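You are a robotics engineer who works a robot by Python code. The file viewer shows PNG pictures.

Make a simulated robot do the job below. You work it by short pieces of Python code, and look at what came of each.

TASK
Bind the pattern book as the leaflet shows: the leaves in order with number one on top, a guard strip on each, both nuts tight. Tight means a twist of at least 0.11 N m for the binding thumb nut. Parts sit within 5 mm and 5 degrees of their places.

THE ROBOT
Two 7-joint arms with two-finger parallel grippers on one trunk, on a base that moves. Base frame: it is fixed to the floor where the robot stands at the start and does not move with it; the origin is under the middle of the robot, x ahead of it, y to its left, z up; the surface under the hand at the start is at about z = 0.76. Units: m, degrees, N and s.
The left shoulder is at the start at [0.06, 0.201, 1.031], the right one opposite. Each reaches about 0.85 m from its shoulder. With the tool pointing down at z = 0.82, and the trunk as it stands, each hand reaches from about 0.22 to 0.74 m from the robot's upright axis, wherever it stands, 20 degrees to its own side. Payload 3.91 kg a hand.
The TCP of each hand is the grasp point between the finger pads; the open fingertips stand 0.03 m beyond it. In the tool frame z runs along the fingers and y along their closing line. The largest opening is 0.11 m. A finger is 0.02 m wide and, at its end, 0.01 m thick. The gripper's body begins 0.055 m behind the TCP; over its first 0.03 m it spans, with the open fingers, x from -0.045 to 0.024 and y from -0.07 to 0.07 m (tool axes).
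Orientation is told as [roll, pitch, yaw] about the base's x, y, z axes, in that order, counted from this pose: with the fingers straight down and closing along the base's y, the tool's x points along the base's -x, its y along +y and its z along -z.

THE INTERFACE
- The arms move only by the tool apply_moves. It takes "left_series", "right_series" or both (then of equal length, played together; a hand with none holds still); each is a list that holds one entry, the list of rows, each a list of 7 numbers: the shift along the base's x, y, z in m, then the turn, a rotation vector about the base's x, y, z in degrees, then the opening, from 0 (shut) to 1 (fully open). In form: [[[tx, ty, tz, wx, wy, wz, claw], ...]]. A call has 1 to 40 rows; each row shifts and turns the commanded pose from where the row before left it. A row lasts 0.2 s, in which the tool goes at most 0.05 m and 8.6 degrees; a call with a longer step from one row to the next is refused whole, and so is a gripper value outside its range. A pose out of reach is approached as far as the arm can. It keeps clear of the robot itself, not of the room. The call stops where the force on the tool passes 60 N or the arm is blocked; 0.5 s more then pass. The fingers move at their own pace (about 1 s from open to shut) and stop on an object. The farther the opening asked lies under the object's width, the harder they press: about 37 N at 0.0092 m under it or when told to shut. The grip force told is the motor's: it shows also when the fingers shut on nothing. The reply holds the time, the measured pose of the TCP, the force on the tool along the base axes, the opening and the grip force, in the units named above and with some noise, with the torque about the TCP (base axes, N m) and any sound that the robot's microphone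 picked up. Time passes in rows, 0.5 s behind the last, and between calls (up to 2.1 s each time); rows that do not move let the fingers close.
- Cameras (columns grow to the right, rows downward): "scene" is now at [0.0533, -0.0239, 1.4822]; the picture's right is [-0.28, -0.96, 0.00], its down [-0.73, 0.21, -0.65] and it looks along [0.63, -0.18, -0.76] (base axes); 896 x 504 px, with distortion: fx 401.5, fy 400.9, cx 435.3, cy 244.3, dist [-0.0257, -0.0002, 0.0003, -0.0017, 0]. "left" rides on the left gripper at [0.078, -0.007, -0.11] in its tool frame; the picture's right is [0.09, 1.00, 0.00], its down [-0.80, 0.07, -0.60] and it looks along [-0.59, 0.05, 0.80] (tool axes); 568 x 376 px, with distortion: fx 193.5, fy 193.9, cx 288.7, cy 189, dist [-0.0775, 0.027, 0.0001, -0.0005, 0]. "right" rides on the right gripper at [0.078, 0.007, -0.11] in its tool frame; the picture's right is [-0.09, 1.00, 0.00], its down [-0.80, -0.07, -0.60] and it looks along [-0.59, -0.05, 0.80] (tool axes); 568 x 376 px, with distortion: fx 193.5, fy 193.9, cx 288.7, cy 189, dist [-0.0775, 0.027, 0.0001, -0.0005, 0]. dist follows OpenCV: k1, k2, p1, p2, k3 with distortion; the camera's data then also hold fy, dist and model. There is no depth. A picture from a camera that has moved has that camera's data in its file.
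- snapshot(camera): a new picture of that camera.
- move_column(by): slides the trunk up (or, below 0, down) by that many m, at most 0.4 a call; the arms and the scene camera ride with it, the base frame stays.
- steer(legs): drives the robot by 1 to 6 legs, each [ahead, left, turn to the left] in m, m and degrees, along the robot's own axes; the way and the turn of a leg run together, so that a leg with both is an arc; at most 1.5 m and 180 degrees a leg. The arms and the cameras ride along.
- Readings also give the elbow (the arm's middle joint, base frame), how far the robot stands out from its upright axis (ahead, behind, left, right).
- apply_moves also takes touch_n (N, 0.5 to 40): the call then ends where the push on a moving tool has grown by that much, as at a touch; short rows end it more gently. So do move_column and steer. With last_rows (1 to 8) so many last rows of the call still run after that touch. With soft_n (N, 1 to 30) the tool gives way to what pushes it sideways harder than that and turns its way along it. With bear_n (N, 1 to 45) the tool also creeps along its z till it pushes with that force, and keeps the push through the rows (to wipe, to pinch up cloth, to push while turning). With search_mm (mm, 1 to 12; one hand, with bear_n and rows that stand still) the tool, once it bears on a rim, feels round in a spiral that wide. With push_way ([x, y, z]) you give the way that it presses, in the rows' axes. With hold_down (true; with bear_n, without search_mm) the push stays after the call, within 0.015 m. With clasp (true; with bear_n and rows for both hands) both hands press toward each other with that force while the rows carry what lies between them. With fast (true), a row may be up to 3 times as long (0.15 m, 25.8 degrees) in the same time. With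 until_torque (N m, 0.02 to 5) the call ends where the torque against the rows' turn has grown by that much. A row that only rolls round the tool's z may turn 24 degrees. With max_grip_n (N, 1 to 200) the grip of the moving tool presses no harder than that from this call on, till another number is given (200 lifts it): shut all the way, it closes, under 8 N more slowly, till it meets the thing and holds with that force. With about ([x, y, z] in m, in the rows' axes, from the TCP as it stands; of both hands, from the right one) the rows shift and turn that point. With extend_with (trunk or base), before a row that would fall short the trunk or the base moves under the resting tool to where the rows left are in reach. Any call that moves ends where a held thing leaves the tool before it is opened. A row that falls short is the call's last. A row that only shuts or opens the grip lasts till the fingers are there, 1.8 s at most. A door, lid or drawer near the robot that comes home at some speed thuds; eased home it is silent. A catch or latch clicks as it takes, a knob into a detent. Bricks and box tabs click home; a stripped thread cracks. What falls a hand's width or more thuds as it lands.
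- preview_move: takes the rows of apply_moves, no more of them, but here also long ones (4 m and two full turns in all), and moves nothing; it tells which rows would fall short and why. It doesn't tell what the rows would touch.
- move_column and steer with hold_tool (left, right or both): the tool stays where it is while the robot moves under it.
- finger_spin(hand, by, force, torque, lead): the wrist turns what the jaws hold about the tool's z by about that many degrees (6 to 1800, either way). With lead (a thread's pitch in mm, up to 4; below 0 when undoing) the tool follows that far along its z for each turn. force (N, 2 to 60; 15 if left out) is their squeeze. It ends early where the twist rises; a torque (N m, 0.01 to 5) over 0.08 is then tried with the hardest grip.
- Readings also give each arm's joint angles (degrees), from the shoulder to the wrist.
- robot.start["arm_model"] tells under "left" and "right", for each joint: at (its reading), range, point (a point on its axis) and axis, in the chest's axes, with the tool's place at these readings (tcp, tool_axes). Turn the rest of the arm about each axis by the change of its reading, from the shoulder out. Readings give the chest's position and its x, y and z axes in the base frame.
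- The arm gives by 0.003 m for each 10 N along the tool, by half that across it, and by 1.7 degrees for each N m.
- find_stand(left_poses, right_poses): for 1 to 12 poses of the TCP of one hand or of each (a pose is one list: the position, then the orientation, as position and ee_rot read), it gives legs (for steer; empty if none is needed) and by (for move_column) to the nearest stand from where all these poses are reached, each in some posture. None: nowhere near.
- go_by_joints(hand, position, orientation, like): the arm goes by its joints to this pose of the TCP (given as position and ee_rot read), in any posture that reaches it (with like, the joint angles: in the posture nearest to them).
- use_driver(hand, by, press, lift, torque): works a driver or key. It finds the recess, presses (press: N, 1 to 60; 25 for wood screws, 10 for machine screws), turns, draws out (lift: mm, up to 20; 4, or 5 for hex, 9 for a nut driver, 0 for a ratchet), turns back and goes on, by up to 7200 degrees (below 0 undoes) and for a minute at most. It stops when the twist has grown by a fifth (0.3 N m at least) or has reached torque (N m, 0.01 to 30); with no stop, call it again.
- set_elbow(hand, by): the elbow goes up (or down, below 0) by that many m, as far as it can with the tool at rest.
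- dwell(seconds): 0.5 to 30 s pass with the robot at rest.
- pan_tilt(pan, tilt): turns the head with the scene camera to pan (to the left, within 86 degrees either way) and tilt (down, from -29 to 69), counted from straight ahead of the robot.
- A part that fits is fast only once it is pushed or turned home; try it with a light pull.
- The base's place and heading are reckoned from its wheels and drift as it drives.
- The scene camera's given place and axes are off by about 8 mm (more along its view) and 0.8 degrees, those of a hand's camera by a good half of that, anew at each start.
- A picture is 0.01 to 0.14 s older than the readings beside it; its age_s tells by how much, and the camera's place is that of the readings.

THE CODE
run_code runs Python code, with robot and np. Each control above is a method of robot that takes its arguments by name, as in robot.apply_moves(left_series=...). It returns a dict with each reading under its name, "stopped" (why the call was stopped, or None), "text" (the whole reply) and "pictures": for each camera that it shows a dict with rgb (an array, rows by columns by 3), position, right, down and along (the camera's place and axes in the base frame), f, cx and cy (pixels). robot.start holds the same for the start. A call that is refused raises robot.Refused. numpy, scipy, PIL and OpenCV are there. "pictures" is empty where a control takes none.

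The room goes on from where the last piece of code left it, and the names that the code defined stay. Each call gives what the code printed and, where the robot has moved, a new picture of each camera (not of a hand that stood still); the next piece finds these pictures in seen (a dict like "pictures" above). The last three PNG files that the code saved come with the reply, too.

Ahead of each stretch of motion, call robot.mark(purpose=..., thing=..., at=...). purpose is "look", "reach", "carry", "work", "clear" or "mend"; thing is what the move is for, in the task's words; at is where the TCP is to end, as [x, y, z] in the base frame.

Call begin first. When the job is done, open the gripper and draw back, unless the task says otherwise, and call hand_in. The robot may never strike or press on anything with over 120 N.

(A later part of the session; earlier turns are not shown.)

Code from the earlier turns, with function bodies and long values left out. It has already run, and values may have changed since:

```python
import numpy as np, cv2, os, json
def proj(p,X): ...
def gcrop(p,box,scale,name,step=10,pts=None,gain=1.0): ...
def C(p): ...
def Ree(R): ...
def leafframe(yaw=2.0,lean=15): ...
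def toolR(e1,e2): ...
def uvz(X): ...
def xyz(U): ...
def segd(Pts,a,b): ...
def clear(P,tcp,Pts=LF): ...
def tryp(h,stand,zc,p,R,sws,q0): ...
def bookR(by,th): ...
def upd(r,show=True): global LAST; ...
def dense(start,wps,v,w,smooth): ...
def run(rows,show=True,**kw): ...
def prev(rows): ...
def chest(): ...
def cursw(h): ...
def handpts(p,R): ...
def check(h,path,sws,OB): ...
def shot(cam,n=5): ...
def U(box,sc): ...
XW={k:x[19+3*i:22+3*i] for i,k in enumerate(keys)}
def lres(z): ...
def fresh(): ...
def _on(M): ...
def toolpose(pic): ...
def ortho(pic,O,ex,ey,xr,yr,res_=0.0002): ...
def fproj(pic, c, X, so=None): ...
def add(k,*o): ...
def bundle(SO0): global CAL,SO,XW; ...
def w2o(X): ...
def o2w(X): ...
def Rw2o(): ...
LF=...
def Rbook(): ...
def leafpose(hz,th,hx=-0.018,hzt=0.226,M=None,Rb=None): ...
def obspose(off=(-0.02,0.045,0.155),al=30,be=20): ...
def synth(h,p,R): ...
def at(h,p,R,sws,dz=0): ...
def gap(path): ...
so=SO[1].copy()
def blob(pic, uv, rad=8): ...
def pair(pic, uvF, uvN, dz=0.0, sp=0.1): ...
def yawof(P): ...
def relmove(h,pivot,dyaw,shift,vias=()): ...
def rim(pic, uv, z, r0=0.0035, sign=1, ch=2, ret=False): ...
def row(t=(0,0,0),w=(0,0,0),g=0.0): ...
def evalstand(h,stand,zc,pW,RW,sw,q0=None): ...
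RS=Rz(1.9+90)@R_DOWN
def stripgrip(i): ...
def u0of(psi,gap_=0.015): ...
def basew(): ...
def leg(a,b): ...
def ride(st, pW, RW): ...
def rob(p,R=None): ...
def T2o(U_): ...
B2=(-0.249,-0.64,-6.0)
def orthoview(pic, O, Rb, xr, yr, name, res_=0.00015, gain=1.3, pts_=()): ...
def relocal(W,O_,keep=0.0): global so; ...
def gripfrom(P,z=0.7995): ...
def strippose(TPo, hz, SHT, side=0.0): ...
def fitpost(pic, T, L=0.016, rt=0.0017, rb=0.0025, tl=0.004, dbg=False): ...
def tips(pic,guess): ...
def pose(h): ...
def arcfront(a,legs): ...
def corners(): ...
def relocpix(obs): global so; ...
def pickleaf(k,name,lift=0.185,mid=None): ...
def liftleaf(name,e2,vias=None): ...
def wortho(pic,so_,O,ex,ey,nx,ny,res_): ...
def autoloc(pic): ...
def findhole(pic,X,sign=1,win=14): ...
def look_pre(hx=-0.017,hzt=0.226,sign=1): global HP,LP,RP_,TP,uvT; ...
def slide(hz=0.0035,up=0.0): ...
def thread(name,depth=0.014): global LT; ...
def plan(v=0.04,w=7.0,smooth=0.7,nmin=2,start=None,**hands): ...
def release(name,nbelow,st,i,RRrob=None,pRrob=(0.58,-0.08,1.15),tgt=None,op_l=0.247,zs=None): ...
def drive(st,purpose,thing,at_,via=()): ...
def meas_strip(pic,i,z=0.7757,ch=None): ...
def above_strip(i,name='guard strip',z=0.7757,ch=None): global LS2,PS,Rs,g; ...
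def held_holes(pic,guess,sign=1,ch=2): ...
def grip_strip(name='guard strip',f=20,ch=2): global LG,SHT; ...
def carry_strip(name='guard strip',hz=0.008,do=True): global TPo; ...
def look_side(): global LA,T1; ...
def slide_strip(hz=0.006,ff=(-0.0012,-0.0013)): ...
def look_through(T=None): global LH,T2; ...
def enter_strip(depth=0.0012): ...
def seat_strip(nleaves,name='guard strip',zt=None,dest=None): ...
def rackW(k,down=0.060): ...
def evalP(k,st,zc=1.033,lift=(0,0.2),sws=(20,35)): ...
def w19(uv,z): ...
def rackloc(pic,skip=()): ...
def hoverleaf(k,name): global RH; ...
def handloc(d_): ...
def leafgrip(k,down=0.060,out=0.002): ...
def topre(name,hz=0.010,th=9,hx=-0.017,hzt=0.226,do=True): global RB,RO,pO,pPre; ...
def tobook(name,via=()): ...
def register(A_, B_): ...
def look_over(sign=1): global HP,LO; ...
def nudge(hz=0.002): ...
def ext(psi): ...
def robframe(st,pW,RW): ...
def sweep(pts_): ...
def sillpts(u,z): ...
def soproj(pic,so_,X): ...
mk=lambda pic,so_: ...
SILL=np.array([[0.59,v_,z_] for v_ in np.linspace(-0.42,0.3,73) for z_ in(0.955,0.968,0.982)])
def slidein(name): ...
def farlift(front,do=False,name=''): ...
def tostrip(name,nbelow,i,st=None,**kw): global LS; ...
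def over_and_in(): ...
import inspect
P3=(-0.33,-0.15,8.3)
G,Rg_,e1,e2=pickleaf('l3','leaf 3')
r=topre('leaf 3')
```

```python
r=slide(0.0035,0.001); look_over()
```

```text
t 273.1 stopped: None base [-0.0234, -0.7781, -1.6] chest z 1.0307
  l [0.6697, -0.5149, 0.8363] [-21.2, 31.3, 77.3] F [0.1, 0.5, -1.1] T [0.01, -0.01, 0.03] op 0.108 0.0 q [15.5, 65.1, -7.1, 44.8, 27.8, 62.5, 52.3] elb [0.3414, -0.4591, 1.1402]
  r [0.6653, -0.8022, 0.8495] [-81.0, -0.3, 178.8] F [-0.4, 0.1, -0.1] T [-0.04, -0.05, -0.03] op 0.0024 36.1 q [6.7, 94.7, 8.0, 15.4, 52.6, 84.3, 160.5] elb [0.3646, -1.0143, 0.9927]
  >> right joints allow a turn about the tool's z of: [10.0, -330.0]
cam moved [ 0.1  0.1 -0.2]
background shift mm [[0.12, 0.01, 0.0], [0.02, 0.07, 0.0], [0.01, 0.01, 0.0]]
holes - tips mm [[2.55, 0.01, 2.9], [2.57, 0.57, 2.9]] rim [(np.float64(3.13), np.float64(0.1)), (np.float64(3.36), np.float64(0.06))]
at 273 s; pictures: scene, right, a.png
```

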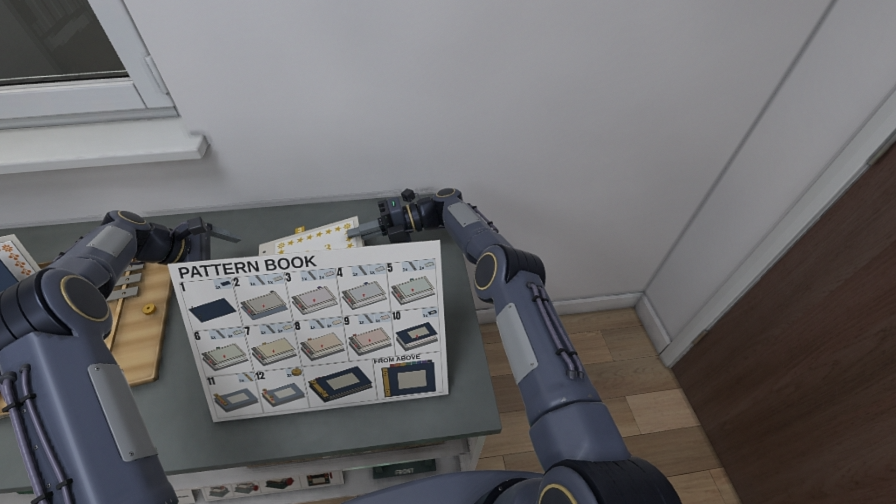

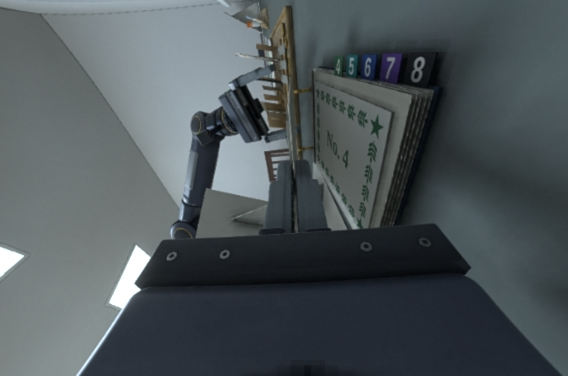

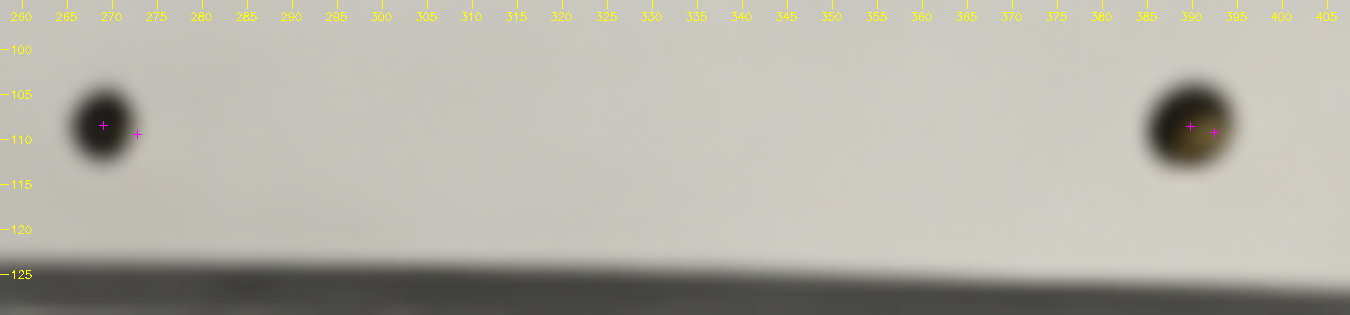

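```python
nudge();look_over()
```

```text
t 273.7 stopped: None base [-0.0234, -0.7781, -1.6] chest z 1.0307
  l [0.6696, -0.5149, 0.8364] [-21.4, 31.2, 77.2] F [0.5, 0.9, 0.1] T [0.04, -0.01, 0.02] op 0.108 0.1 q [15.5, 65.1, -7.1, 44.8, 27.8, 62.5, 52.3] elb [0.3414, -0.4591, 1.1402]
  r [0.6633, -0.8042, 0.849] [-81.0, -0.3, 178.8] F [-0.3, -0.4, -0.6] T [-0.04, -0.04, 0.02] op 0.0024 36.3 q [7.0, 93.4, 8.1, 18.2, 52.7, 83.4, 159.2] elb [0.3665, -1.0192, 0.9973]
  >> right joints allow a turn about the tool's z of: [10.0, -330.0]
cam moved [ 0.   0.  -0.1]
background shift mm [[0.11, 0.01, 0.0], [-0.06, 0.04, 0.0], [0.01, -0.05, 0.0]]
holes - tips mm [[0.46, -0.69, 2.36], [0.48, 0.04, 2.36]] rim [(np.float64(3.17), np.float64(0.16)), (np.float64(3.37), np.float64(0.12))]
at 274 s; pictures: scene, a.png
```

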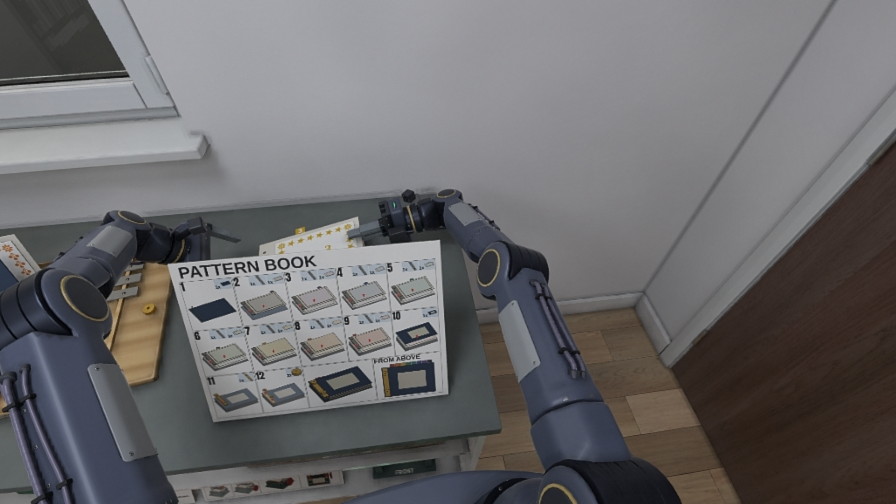

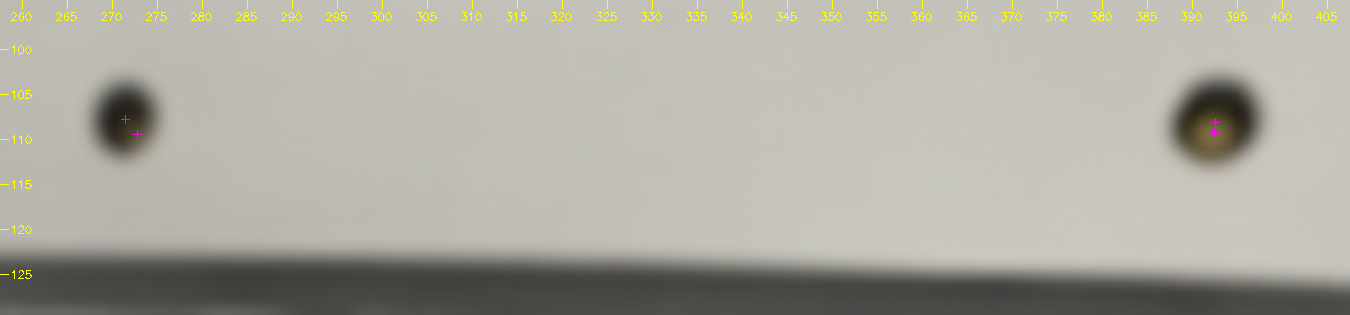

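```python
r=thread('leaf 3',0.012)
```

```text
t 275.1 stopped: None base [-0.0234, -0.7781, -1.6] chest z 1.0307
  l [0.6696, -0.5149, 0.8364] [-21.4, 31.2, 77.2] F [-0.3, 0.4, 0.2] T [-0.02, 0.02, 0.02] op 0.108 0.1 q [15.5, 65.1, -7.1, 44.8, 27.8, 62.5, 52.3] elb [0.3414, -0.4591, 1.1402]
  r [0.6643, -0.803, 0.8344] [-81.0, -0.3, 178.8] F [-0.4, -0.2, -1.3] T [-0.08, 0.01, -0.01] op 0.0024 37.1 q [7.0, 96.6, 8.0, 13.8, 52.5, 84.5, 159.9] elb [0.3622, -1.0152, 0.9808]
  >> right joints allow a turn about the tool's z of: [10.0, -330.0]
at 275 s; pictures: scene, right, a.png
```

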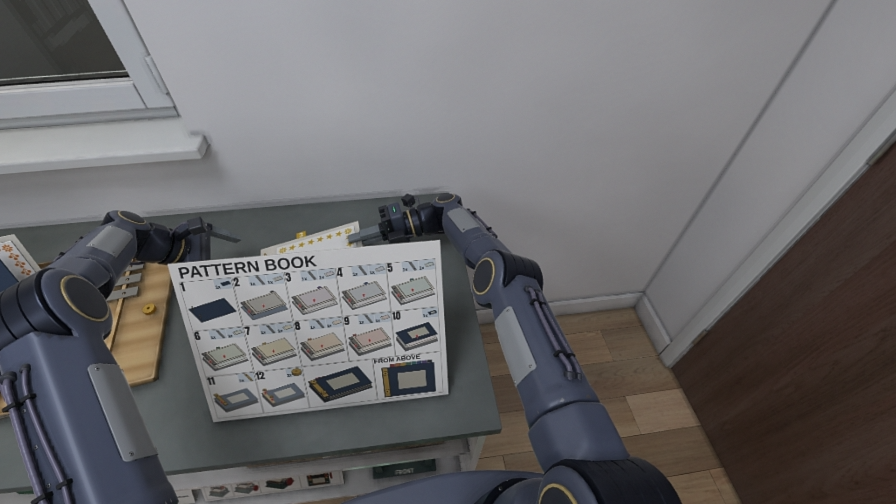

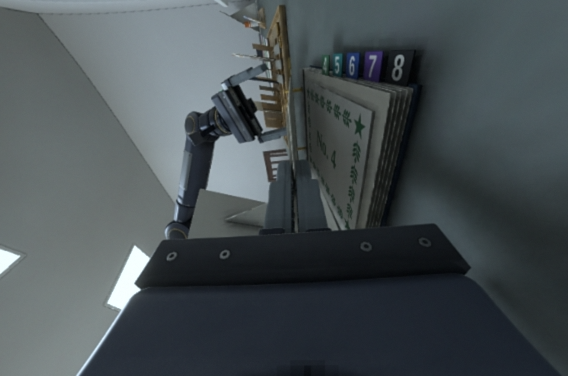

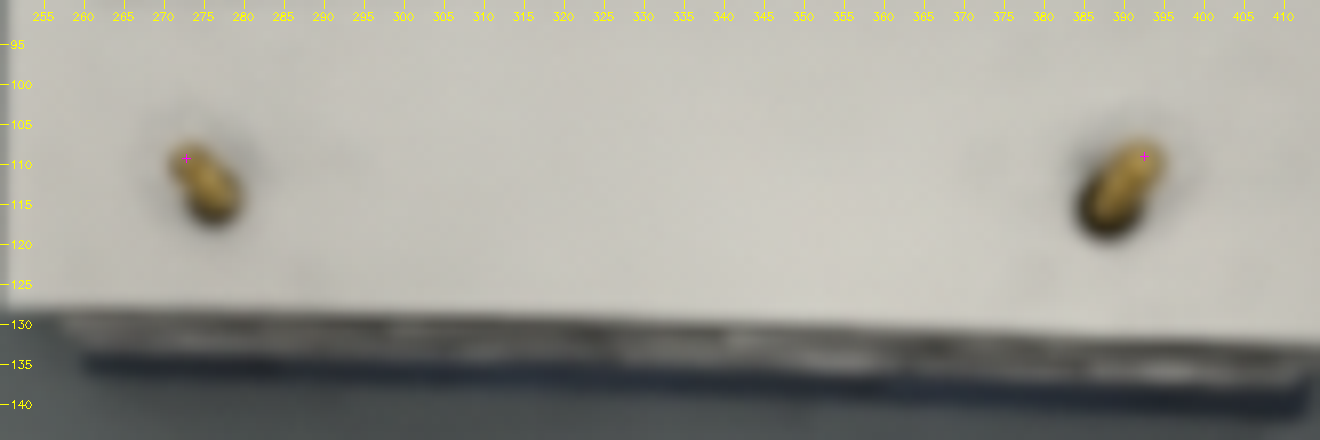

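```python
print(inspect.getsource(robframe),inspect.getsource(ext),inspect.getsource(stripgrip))
for st in [(-0.252,-0.12,8),(-0.275,-0.14,20),(-0.29,-0.16,35),(-0.298,-0.18,45),(-0.298,-0.18,52)]:
    print('ext',ext(st[2]));evalP('l2',st,lift=(0,0.15),sws=(20,35))
for st in [B2,(-0.255,-0.58,-10)]:
  for i in (6,7):
    for dz in (0,0.125):
        print(st,i,dz,evalstand('left',st,1.03,stripgrip(i)+[0,0,dz],RS,12,[23,54,-28,59,8,56,64])[0].round(0))
```

```text
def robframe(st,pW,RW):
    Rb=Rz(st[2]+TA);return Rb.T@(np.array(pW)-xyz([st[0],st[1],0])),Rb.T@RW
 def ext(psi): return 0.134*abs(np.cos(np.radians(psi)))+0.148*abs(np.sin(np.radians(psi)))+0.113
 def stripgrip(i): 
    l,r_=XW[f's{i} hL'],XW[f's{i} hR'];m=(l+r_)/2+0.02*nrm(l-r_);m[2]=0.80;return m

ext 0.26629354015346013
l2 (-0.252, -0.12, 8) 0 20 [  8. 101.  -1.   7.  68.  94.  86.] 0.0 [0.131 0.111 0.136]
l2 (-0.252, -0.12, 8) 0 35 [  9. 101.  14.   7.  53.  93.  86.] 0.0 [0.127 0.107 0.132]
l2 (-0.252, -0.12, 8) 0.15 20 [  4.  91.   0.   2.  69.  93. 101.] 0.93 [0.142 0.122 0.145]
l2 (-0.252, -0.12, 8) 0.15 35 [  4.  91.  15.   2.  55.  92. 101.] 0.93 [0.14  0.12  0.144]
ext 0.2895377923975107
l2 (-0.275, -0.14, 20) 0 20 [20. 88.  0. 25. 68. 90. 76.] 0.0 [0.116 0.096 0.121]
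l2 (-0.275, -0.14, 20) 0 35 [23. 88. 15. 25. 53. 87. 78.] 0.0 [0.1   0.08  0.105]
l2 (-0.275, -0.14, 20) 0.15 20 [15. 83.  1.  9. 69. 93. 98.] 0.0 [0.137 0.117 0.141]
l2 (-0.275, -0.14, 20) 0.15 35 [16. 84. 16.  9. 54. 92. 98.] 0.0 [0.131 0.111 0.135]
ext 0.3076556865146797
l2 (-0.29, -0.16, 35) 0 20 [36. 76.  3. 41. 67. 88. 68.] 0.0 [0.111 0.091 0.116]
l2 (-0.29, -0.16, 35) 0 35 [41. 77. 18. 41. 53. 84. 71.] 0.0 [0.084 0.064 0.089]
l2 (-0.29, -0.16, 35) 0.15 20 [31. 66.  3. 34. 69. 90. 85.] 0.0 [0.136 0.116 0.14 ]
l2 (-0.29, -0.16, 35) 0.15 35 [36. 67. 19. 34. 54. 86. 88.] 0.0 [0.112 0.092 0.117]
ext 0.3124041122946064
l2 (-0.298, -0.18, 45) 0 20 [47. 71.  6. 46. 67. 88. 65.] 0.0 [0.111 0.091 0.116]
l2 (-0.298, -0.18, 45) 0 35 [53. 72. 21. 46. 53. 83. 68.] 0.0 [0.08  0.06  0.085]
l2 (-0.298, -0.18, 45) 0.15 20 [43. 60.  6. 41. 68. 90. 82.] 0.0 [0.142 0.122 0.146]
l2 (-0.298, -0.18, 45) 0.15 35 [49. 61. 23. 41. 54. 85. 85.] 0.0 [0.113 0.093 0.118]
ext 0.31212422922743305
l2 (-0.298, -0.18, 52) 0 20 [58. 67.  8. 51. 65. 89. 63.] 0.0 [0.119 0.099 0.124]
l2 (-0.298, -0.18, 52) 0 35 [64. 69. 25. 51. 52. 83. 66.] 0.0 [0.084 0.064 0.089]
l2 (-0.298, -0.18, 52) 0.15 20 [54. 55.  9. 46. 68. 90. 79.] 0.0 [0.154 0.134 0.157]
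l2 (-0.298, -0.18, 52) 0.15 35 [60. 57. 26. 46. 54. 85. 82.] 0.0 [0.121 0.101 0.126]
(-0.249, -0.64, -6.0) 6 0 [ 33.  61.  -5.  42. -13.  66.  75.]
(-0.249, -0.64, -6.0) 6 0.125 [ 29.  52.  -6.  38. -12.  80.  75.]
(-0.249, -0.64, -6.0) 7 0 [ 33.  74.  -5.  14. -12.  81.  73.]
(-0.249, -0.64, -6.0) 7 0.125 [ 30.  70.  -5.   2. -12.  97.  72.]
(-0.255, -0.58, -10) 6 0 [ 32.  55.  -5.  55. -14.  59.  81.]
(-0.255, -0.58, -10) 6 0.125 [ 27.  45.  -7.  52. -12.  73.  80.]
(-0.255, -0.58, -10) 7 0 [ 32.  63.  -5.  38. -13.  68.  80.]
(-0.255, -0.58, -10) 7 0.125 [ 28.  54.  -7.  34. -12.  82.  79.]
at 275 s; pictures: none, as the robot has not moved
```

```python
P2=(-0.296,-0.175,42)
G,R,e2=rackW('l2'); pr,Rr=robframe(P2,G+[-0.03,-0.02,0.28],R);print(pr,ext(42))
B2b=(-0.253,-0.61,-8)
tostrip('leaf 3',5,6,st=B2b,RRrob=Rr,pRrob=pr)
```

```text
[ 0.5764 -0.3917  1.1381] 0.31161273635508185
  left sw 12 clear [0.146 0.126 0.035 0.083 0.094] err 0.0 qmin [ 15.  47.  -8.  44. -12.  63.  52.] qmax [27. 66. -7. 48. 28. 75. 78.]
  right sw 20 clear [0.057 0.037 0.057 0.106 0.118] err 0.0 qmin [ 2. 35. -0.  7. 60. 63. 85.] qmax [ 41.  98.   6.  74.  71.  91. 162.]
preview: every row is in reach
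t 282.8 stopped: None base [-0.0234, -0.7781, -1.6] chest z 1.0314
  l [0.5344, -0.2558, 0.9252] [0.2, -0.6, 106.1] F [-0.2, -0.3, -0.5] T [0.01, -0.01, 0.0] op 0.0269 0.0 q [17.3, 49.3, -31.3, 47.8, 6.9, 74.9, 70.0] elb [0.2907, -0.4345, 1.2125]
  r [0.5399, -1.1868, 1.1382] [-88.7, 75.7, 147.9] F [0.0, -0.3, 0.1] T [0.0, -0.01, 0.01] op 0.0211 0.1 q [45.9, 36.3, 15.3, 63.0, 64.2, 86.1, 85.8] elb [0.1669, -1.209, 1.2406]
  >> left joints allow a turn about the tool's z of: [260.0, -110.0]
  >> right joints allow a turn about the tool's z of: [80.0, -310.0]
[[0.007, 0.215, -15.064]] (np.float64(0.0133), array([-0.253, -0.61 , -8.   ]))
t 284.8 stopped: None base [0.0172, -0.5664, -15.8] chest z 1.0309
  l [0.6871, -0.2002, 0.9255] [0.2, -0.5, 91.7] F [0.5, -0.2, -0.1] T [-0.02, 0.03, 0.03] op 0.0269 0.1 q [17.3, 49.3, -31.3, 47.8, 6.9, 74.9, 70.0] elb [0.4081, -0.3151, 1.2108]
  r [0.4616, -1.1018, 1.137] [-89.8, 75.6, 132.3] F [0.0, 0.1, 0.7] T [0.02, -0.02, 0.01] op 0.0211 0.1 q [46.0, 36.3, 15.4, 63.1, 64.4, 86.1, 85.8] elb [0.0933, -1.0349, 1.2376]
[-0.2538 -0.6088 -7.1365]
15 patches
base [-0.2546 -0.6092 -7.2684] moved by [-0.0008 -0.0004 -0.1319] res [-0.2  0.  -0.1 -0.1  0.  -0.1 -0.2 -0.  -0.   0.   0.1 -0.  -0.1 -0.   0.  -0.   0.1 -0.  -0.1  0.1  0.   0.1  0.2 -0.1  0.   0.   0.1  0.   0.2  0. ]
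strip [[0.6895, -0.1706, 0.7757], [0.6916, -0.2705, 0.7757]] len 0.0999 yaw 91.2 vs model mm [[-2.4, -0.3], [-1.6, 1.2]]
t 287.0 stopped: None base [0.0171, -0.5665, -15.8] chest z 1.0309
  l [0.6888, -0.2007, 0.8186] [-0.1, -0.3, 91.1] F [0.3, 0.5, -0.4] T [0.0, -0.03, -0.04] op 0.0269 0.0 q [21.0, 57.7, -29.2, 51.0, 8.9, 62.7, 68.6] elb [0.4324, -0.307, 1.1656]
  r [0.4615, -1.1021, 1.1369] [-89.8, 75.6, 132.3] F [-0.7, -0.6, -1.0] T [-0.01, -0.01, 0.0] op 0.0211 0.1 q [46.0, 36.3, 15.4, 63.1, 64.4, 86.1, 85.8] elb [0.0933, -1.0349, 1.2376]
  >> left joints allow a turn about the tool's z of: [260.0, -120.0]
strip [[0.6907, -0.1714, 0.7757], [0.6927, -0.2712, 0.7757]] len 0.0998 yaw 91.15 vs model mm [[-1.3, -1.1], [-0.5, 0.5]]
left to go mm [  0.8   0.7 -19.1] deg [-0.32  0.25  0.03]
at 287 s; pictures: scene, right, left, a.png
```

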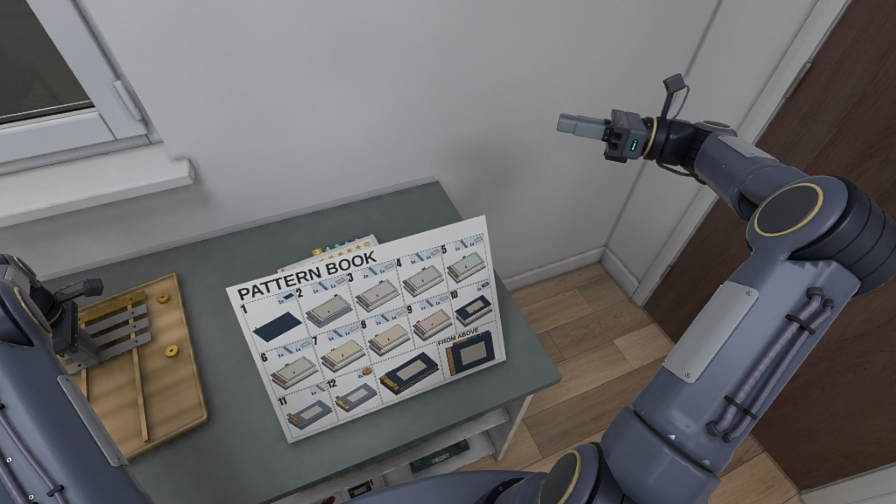

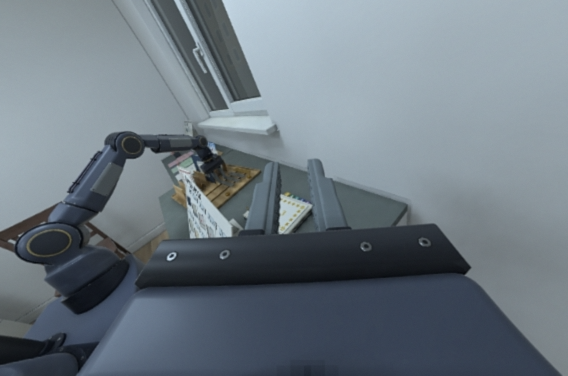

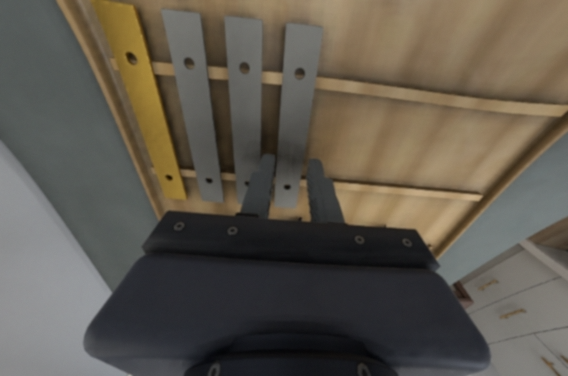

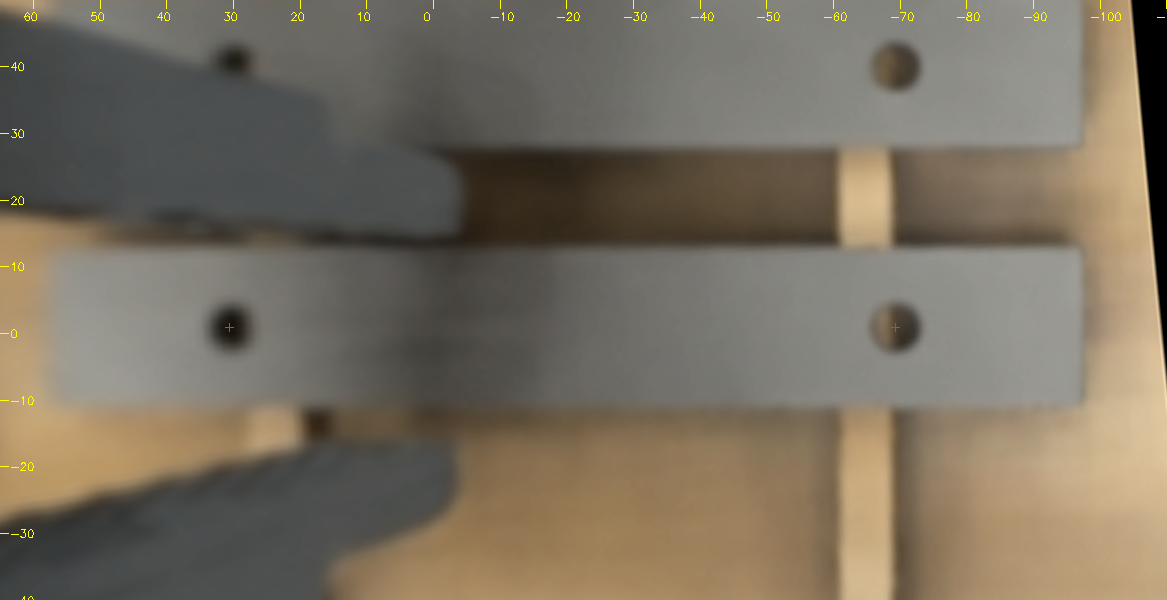

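```python
grip_strip();r=carry_strip();look_side()
```

```text
t 289.0 stopped: None base [0.0171, -0.5665, -15.8] chest z 1.0309
  l [0.6906, -0.1998, 0.799] [0.0, 0.3, 91.1] F [-0.3, -0.2, 0.4] T [-0.02, 0.0, 0.02] op 0.0229 18.2 q [22.5, 59.9, -28.5, 49.6, 9.6, 61.9, 68.1] elb [0.4365, -0.306, 1.1519]
  r [0.4615, -1.1021, 1.137] [-89.9, 75.6, 132.2] F [0.2, -0.6, -0.4] T [-0.02, 0.04, 0.02] op 0.0211 0.1 q [46.0, 36.3, 15.4, 63.1, 64.4, 86.1, 85.8] elb [0.0933, -1.0349, 1.2376]
  >> left joints allow a turn about the tool's z of: [260.0, -110.0]
rim [([287.4, 199.0], np.float64(3.12), np.float64(0.07)), ([301.7, 74.5], np.float64(3.7), np.float64(0.04))]
holes in tool [[-0.0292, 0.0, 0.0226], [0.0708, -0.0001, 0.0231]]
  left sw 10 clear [0.155 0.135 0.054 0.095 0.084] err 0.0 qmin [ -4.  50. -12.  49. -12.  60.  18.] qmax [ 30.  59.  -8.  64. -11.  66.  77.]
preview: every row is in reach
t 293.0 stopped: None base [0.0171, -0.5665, -15.8] chest z 1.0321
  l [0.6728, -0.5222, 0.838] [0.4, -0.1, -1.3] F [0.4, -0.3, -0.5] T [0.0, 0.04, -0.01] op 0.0229 18.2 q [-4.7, 59.0, -12.3, 62.3, -11.5, 59.0, 18.7] elb [0.4167, -0.4298, 1.204]
  r [0.4611, -1.1025, 1.1375] [-90.1, 75.6, 132.0] F [-0.2, 1.2, 0.4] T [-0.02, 0.0, 0.01] op 0.0211 0.0 q [46.1, 36.3, 15.4, 63.2, 64.4, 86.1, 85.8] elb [0.0933, -1.0349, 1.2376]
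  >> left joints allow a turn about the tool's z of: [210.0, -180.0]
tips [[0.699, -0.5808, 0.8076], [0.5991, -0.5783, 0.8076]] -1.42 vs model mm [[-1.8, -0.1, 0.0], [-1.1, -0.3, 0.0]]
at 293 s; pictures: scene, left, a.png
```

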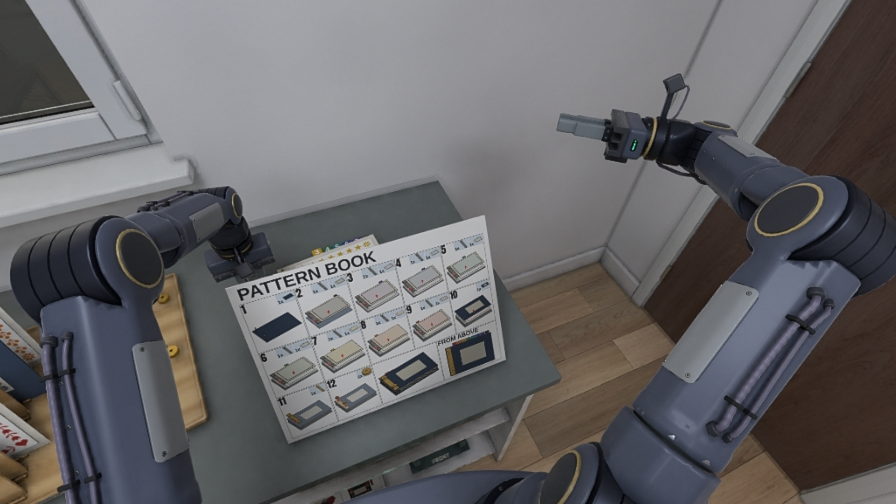

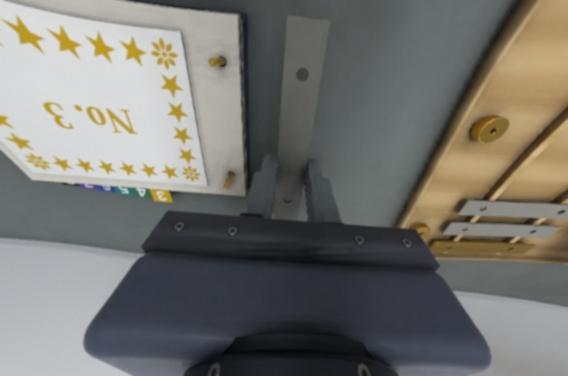

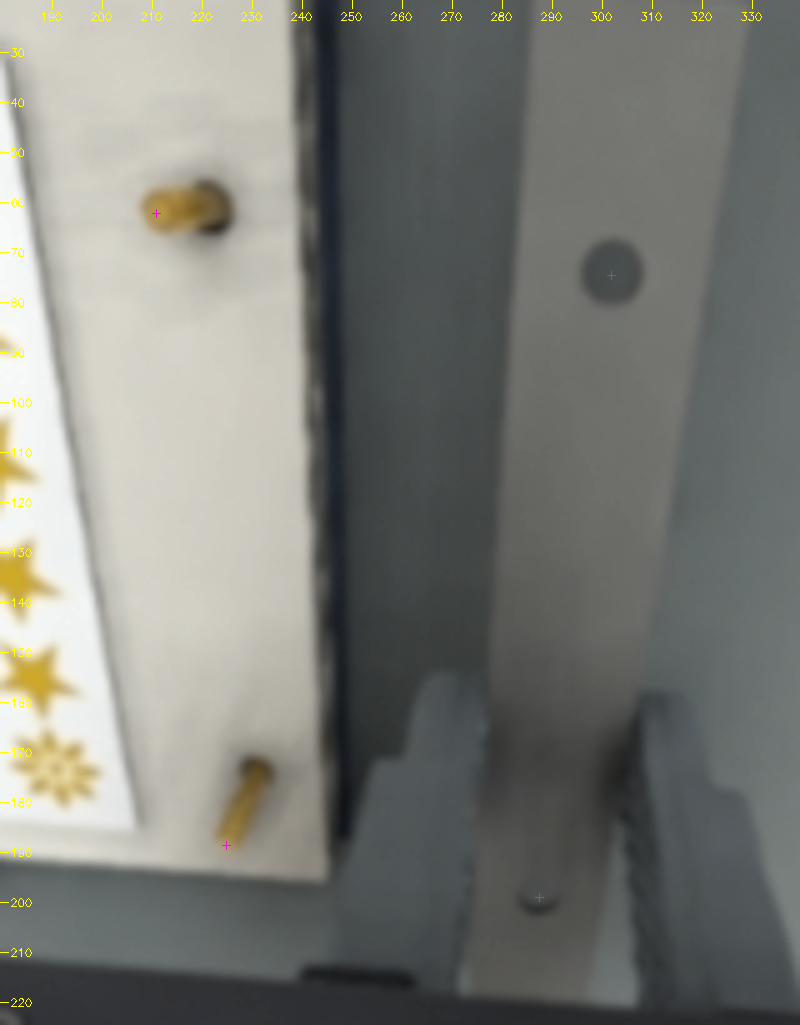

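```python
over_and_in()
```

```text
t 294.3 stopped: None base [0.0171, -0.5665, -15.8] chest z 1.0321
  l [0.67, -0.5786, 0.8361] [0.0, 0.2, -1.7] F [-0.4, -0.2, -0.1] T [-0.02, 0.02, 0.0] op 0.0229 17.9 q [-9.1, 63.2, -11.7, 57.4, -10.8, 61.7, 23.0] elb [0.4204, -0.4653, 1.1892]
  r [0.4611, -1.1026, 1.1375] [-90.1, 75.6, 132.0] F [-1.3, -0.5, -0.2] T [-0.01, 0.02, -0.03] op 0.0211 0.2 q [46.1, 36.2, 15.4, 63.2, 64.4, 86.1, 85.8] elb [0.0933, -1.0349, 1.2376]
  >> left joints allow a turn about the tool's z of: [210.0, -170.0]
holes-tips by arm mm [[0.3, 1.05, 6.91], [0.01, 1.51, 6.68]] by sight [[0.04, 0.17, 6.91], [-0.24, 0.63, 6.68]]
t 295.4 stopped: None base [0.0171, -0.5665, -15.8] chest z 1.0321
  l [0.6705, -0.5804, 0.8286] [0.0, 0.2, -1.6] F [0.2, 1.1, 0.3] T [-0.01, 0.02, 0.03] op 0.0229 17.7 q [-9.0, 64.1, -11.7, 57.2, -10.8, 61.0, 23.2] elb [0.4219, -0.464, 1.1886]
  r [0.4611, -1.1025, 1.1375] [-90.1, 75.6, 132.0] F [0.4, -0.5, -0.8] T [-0.02, 0.02, -0.02] op 0.0211 0.0 q [46.1, 36.3, 15.4, 63.2, 64.4, 86.1, 85.8] elb [0.0933, -1.0349, 1.2376]
  >> left joints allow a turn about the tool's z of: [210.0, -170.0]
holes-tips by arm mm [[-0.18, -0.97, -2.27], [-0.47, -0.73, -2.33]] by sight [[0.23, -0.97, -2.27], [-0.06, -0.73, -2.33]]
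at 295 s; pictures: scene, left, b.png, a.png
```

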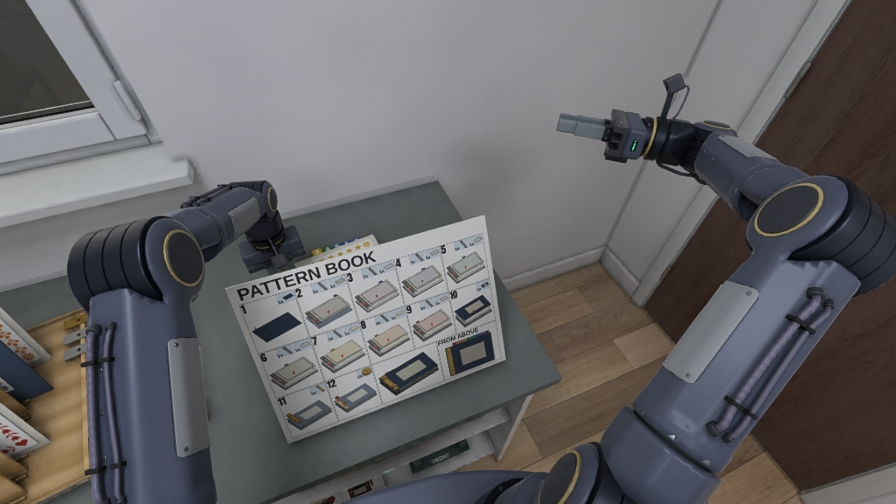

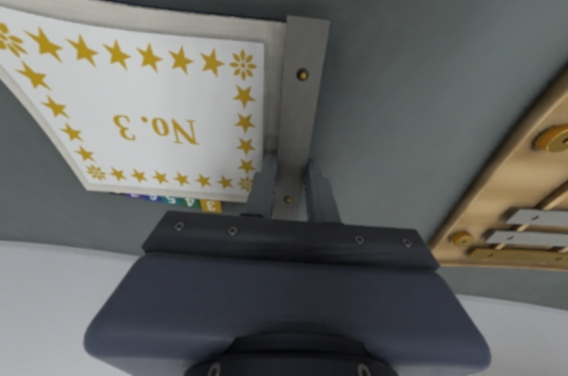

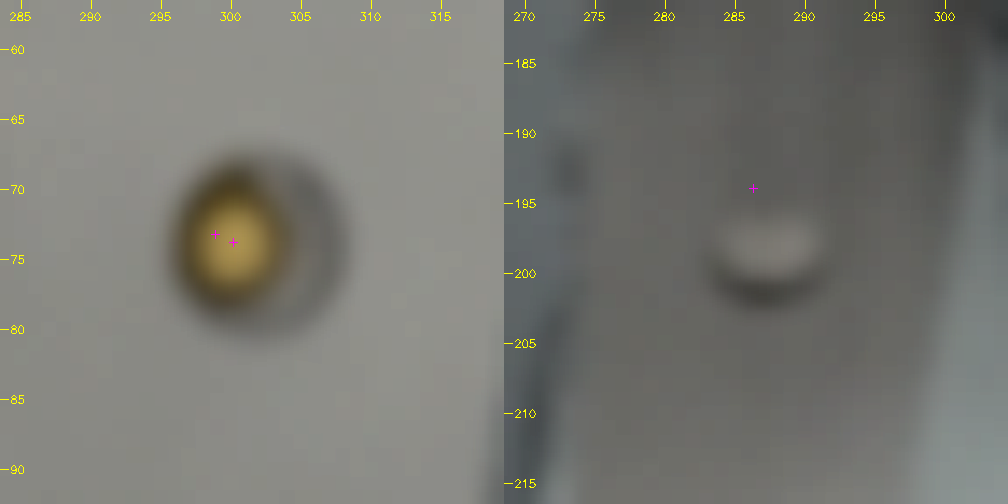

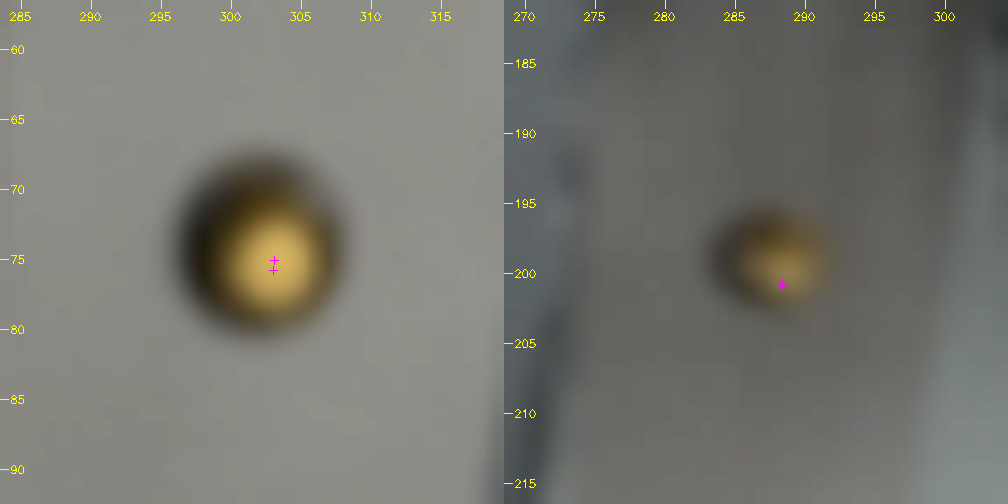

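```python
r=seat_strip(6)
for via in ([(-0.325,-0.40,18)],[(-0.32,-0.40,17)],[]):
    pts_=[basew()]+[np.array(v_) for v_ in via]+[np.array(P2)];lg=[leg(a_,b_) for a_,b_ in zip(pts_[:-1],pts_[1:])]
    print(via,sweep(pts_),arcfront(basew(),lg))
```

```text
t 296.7 stopped: None base [0.0171, -0.5665, -15.8] chest z 1.0321
  l [0.6698, -0.5796, 0.8103] [-0.1, 0.2, -1.7] F [-0.2, 0.5, 1.1] T [-0.01, 0.0, 0.0] op 0.0229 17.8 q [-8.2, 65.6, -11.7, 57.2, -10.7, 59.2, 22.9] elb [0.4268, -0.4646, 1.1778]
  r [0.461, -1.1026, 1.1375] [-90.1, 75.6, 132.0] F [1.0, 0.4, 0.5] T [0.01, 0.01, -0.01] op 0.0211 0.1 q [46.1, 36.3, 15.4, 63.2, 64.4, 86.1, 85.8] elb [0.0933, -1.0349, 1.2376]
  >> left joints allow a turn about the tool's z of: [210.0, -170.0]
let go at [ 0.6712 -0.5793  0.8118]
t 300.5 stopped: None base [0.0171, -0.5665, -15.8] chest z 1.0313
  l [0.6477, -0.3504, 1.1016] [-21.1, 31.5, 62.4] F [-0.3, 0.2, -0.2] T [0.01, -0.01, -0.01] op 0.1078 0.1 q [17.0, 29.2, -12.5, 56.9, 25.5, 87.6, 54.2] elb [0.3227, -0.2895, 1.2899]
  r [0.4599, -1.1029, 1.138] [-90.0, 75.6, 132.1] F [-0.3, 0.2, 0.1] T [-0.01, 0.01, 0.02] op 0.0211 0.1 q [46.0, 36.4, 15.4, 63.0, 64.4, 86.1, 85.8] elb [0.0933, -1.0349, 1.2376]
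  >> left joints allow a turn about the tool's z of: [240.0, -120.0]
[(-0.325, -0.4, 18)] 0.073 (np.float64(0.016), array([-0.296, -0.175, 42.   ]))
[(-0.32, -0.4, 17)] 0.073 (np.float64(0.0166), array([-0.296, -0.175, 42.   ]))
[] 0.092 (np.float64(0.059), array([-0.296, -0.175, 42.   ]))
at 301 s; pictures: scene, left, b.png
```

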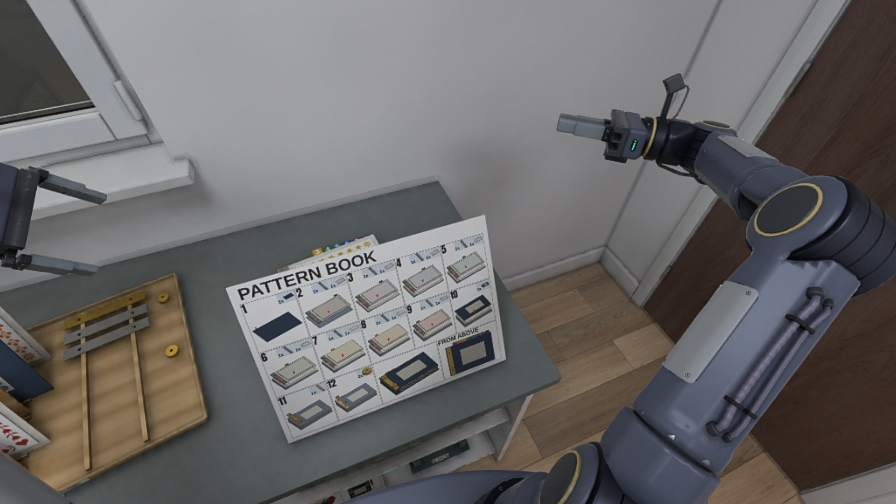

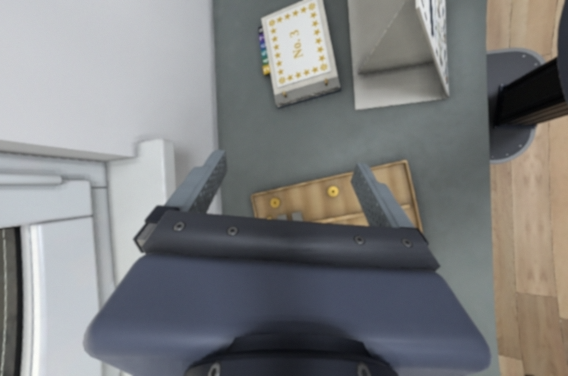

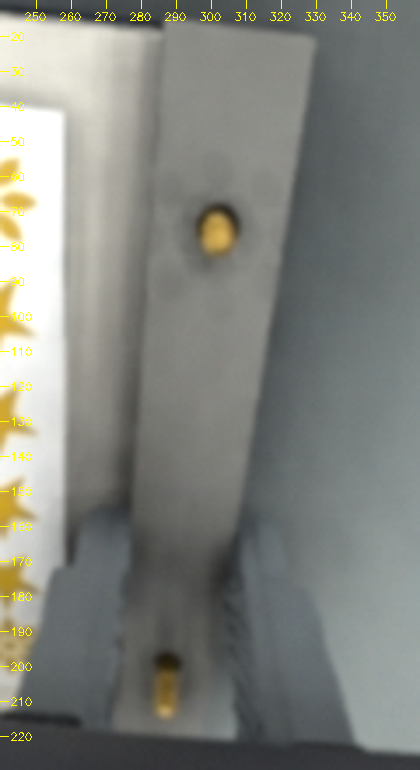

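```python
r=drive(P2,'reach','leaf 2',w2o(rackW('l2')[0]),via=[(-0.32,-0.40,17)]);assert r['stopped'] is None
rackloc(shot('scene'));print(basew(),cursw('right'))
G,Rg_,e1,e2=leafgrip('l2')
rows,path=plan(right=[(G+0.055*e1+[-0.012,0,0.12],Rg_,0.19),(G+0.045*e1,Rg_,0.19)])
check('right',path,(20,30),w2o(xyz(LF)));check('right',path,(25,),w2o(xyz(SILL)));t=prev(rows)
```

```text
[[-0.048, 0.216, 24.268], [0.133, 0.185, 25.0]] (np.float64(0.0166), array([-0.296, -0.175, 42.   ]))
t 303.9 stopped: None base [0.0444, -0.1367, 32.8] chest z 1.0302
  l [0.3015, 0.4803, 1.0998] [-20.9, 31.1, 110.8] F [-0.1, 0.1, 0.1] T [0.01, 0.01, 0.01] op 0.1078 0.1 q [16.8, 29.4, -12.5, 56.8, 25.3, 87.7, 54.3] elb [0.0408, 0.2781, 1.2931]
  r [0.7375, -0.1593, 1.1382] [-89.9, 75.6, -179.5] F [0.0, 0.4, 0.5] T [0.01, 0.02, -0.02] op 0.0211 0.0 q [46.0, 36.4, 15.4, 63.0, 64.4, 86.1, 85.8] elb [0.4436, -0.3866, 1.239]
[-0.2914 -0.1802 41.3316]
['_tNL', '_tFR', '_n1', '_n2', '_r1', '_r2', '_lab', '_sail', '_sail2']
base [-0.2894 -0.1778 42.1979] moved by [0.002  0.0024 0.8663] res [-0.1 -0.1 -0.   0.  -0.1 -0.1 -0.2  0.1 -0.1 -0.1 -0.3 -0.1  4.8  1.5  0.2 -0.1 -0.2 -0.3]
[-0.2894 -0.1778 42.1979] 26.061233788317963
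  right sw 20 clear [0.085 0.065 0.09  0.211 0.27 ] err 0.0 qmin [41. 36.  6. 46. 64. 89. 66.] qmax [49. 71.  7. 63. 70. 91. 85.]
  right sw 30 clear [0.063 0.043 0.068 0.211 0.27 ] err 0.0 qmin [49. 37. 17. 46. 55. 84. 68.] qmax [54. 71. 21. 63. 61. 88. 87.]
  right sw 25 clear [0.321 0.301 0.085 0.065 0.077] err 0.0 qmin [45. 37. 11. 46. 60. 87. 67.] qmax [51. 71. 14. 63. 65. 90. 86.]
preview: every row is in reach
at 304 s; pictures: scene, right, left
```

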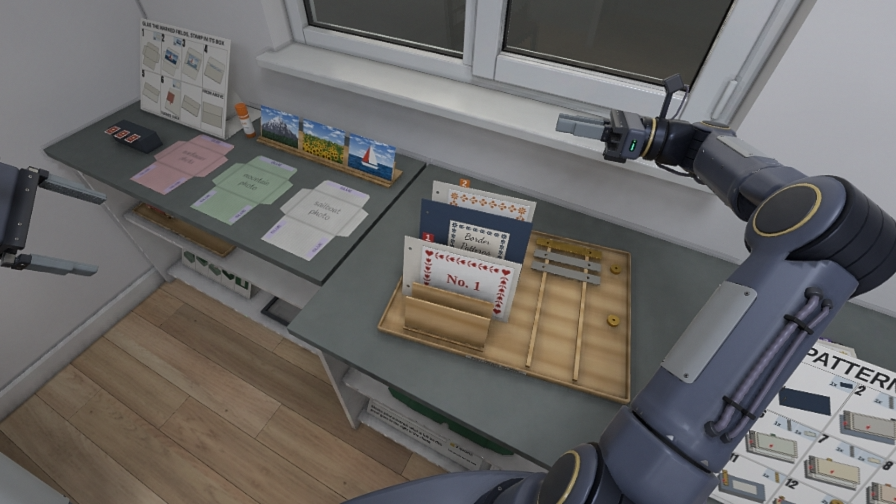

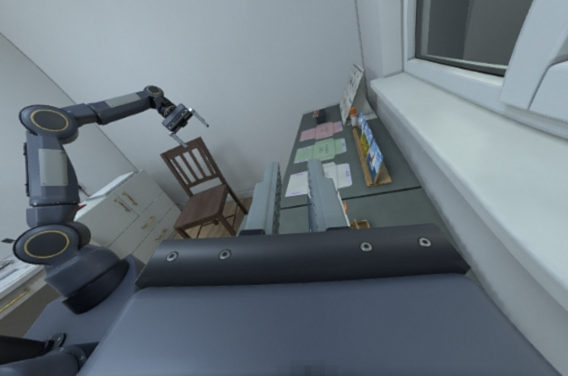

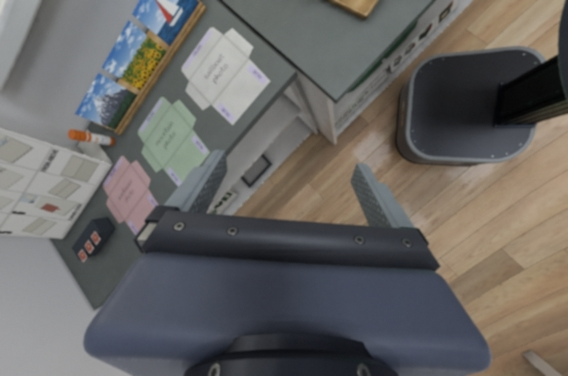

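```python
robot.mark(purpose='reach',thing='leaf 2',at=list(map(float,G)))
r=run(rows)
RH=shot('right');gcrop(RH,(170,40,440,240),5,'b.png',step=20,pts=proj(C(RH),w2o([XW[k] for k in corners()])))
```

```text
t 306.9 stopped: None base [0.0444, -0.1368, 32.8] chest z 1.0303
  l [0.3021, 0.4791, 1.101] [-21.0, 31.1, 110.7] F [-0.6, 0.4, 0.8] T [0.03, -0.04, 0.01] op 0.1078 0.0 q [16.8, 29.3, -12.5, 56.8, 25.3, 87.6, 54.3] elb [0.0375, 0.2778, 1.2911]
  r [0.7626, -0.1745, 0.8591] [-90.0, 75.6, -179.6] F [0.4, -0.6, -0.9] T [-0.01, -0.03, 0.03] op 0.0211 0.1 q [50.6, 70.4, 11.9, 47.0, 59.3, 88.8, 66.0] elb [0.5202, -0.3892, 1.0546]
  >> right joints allow a turn about the tool's z of: [100.0, -250.0]
at 307 s; pictures: scene, right, b.png
```

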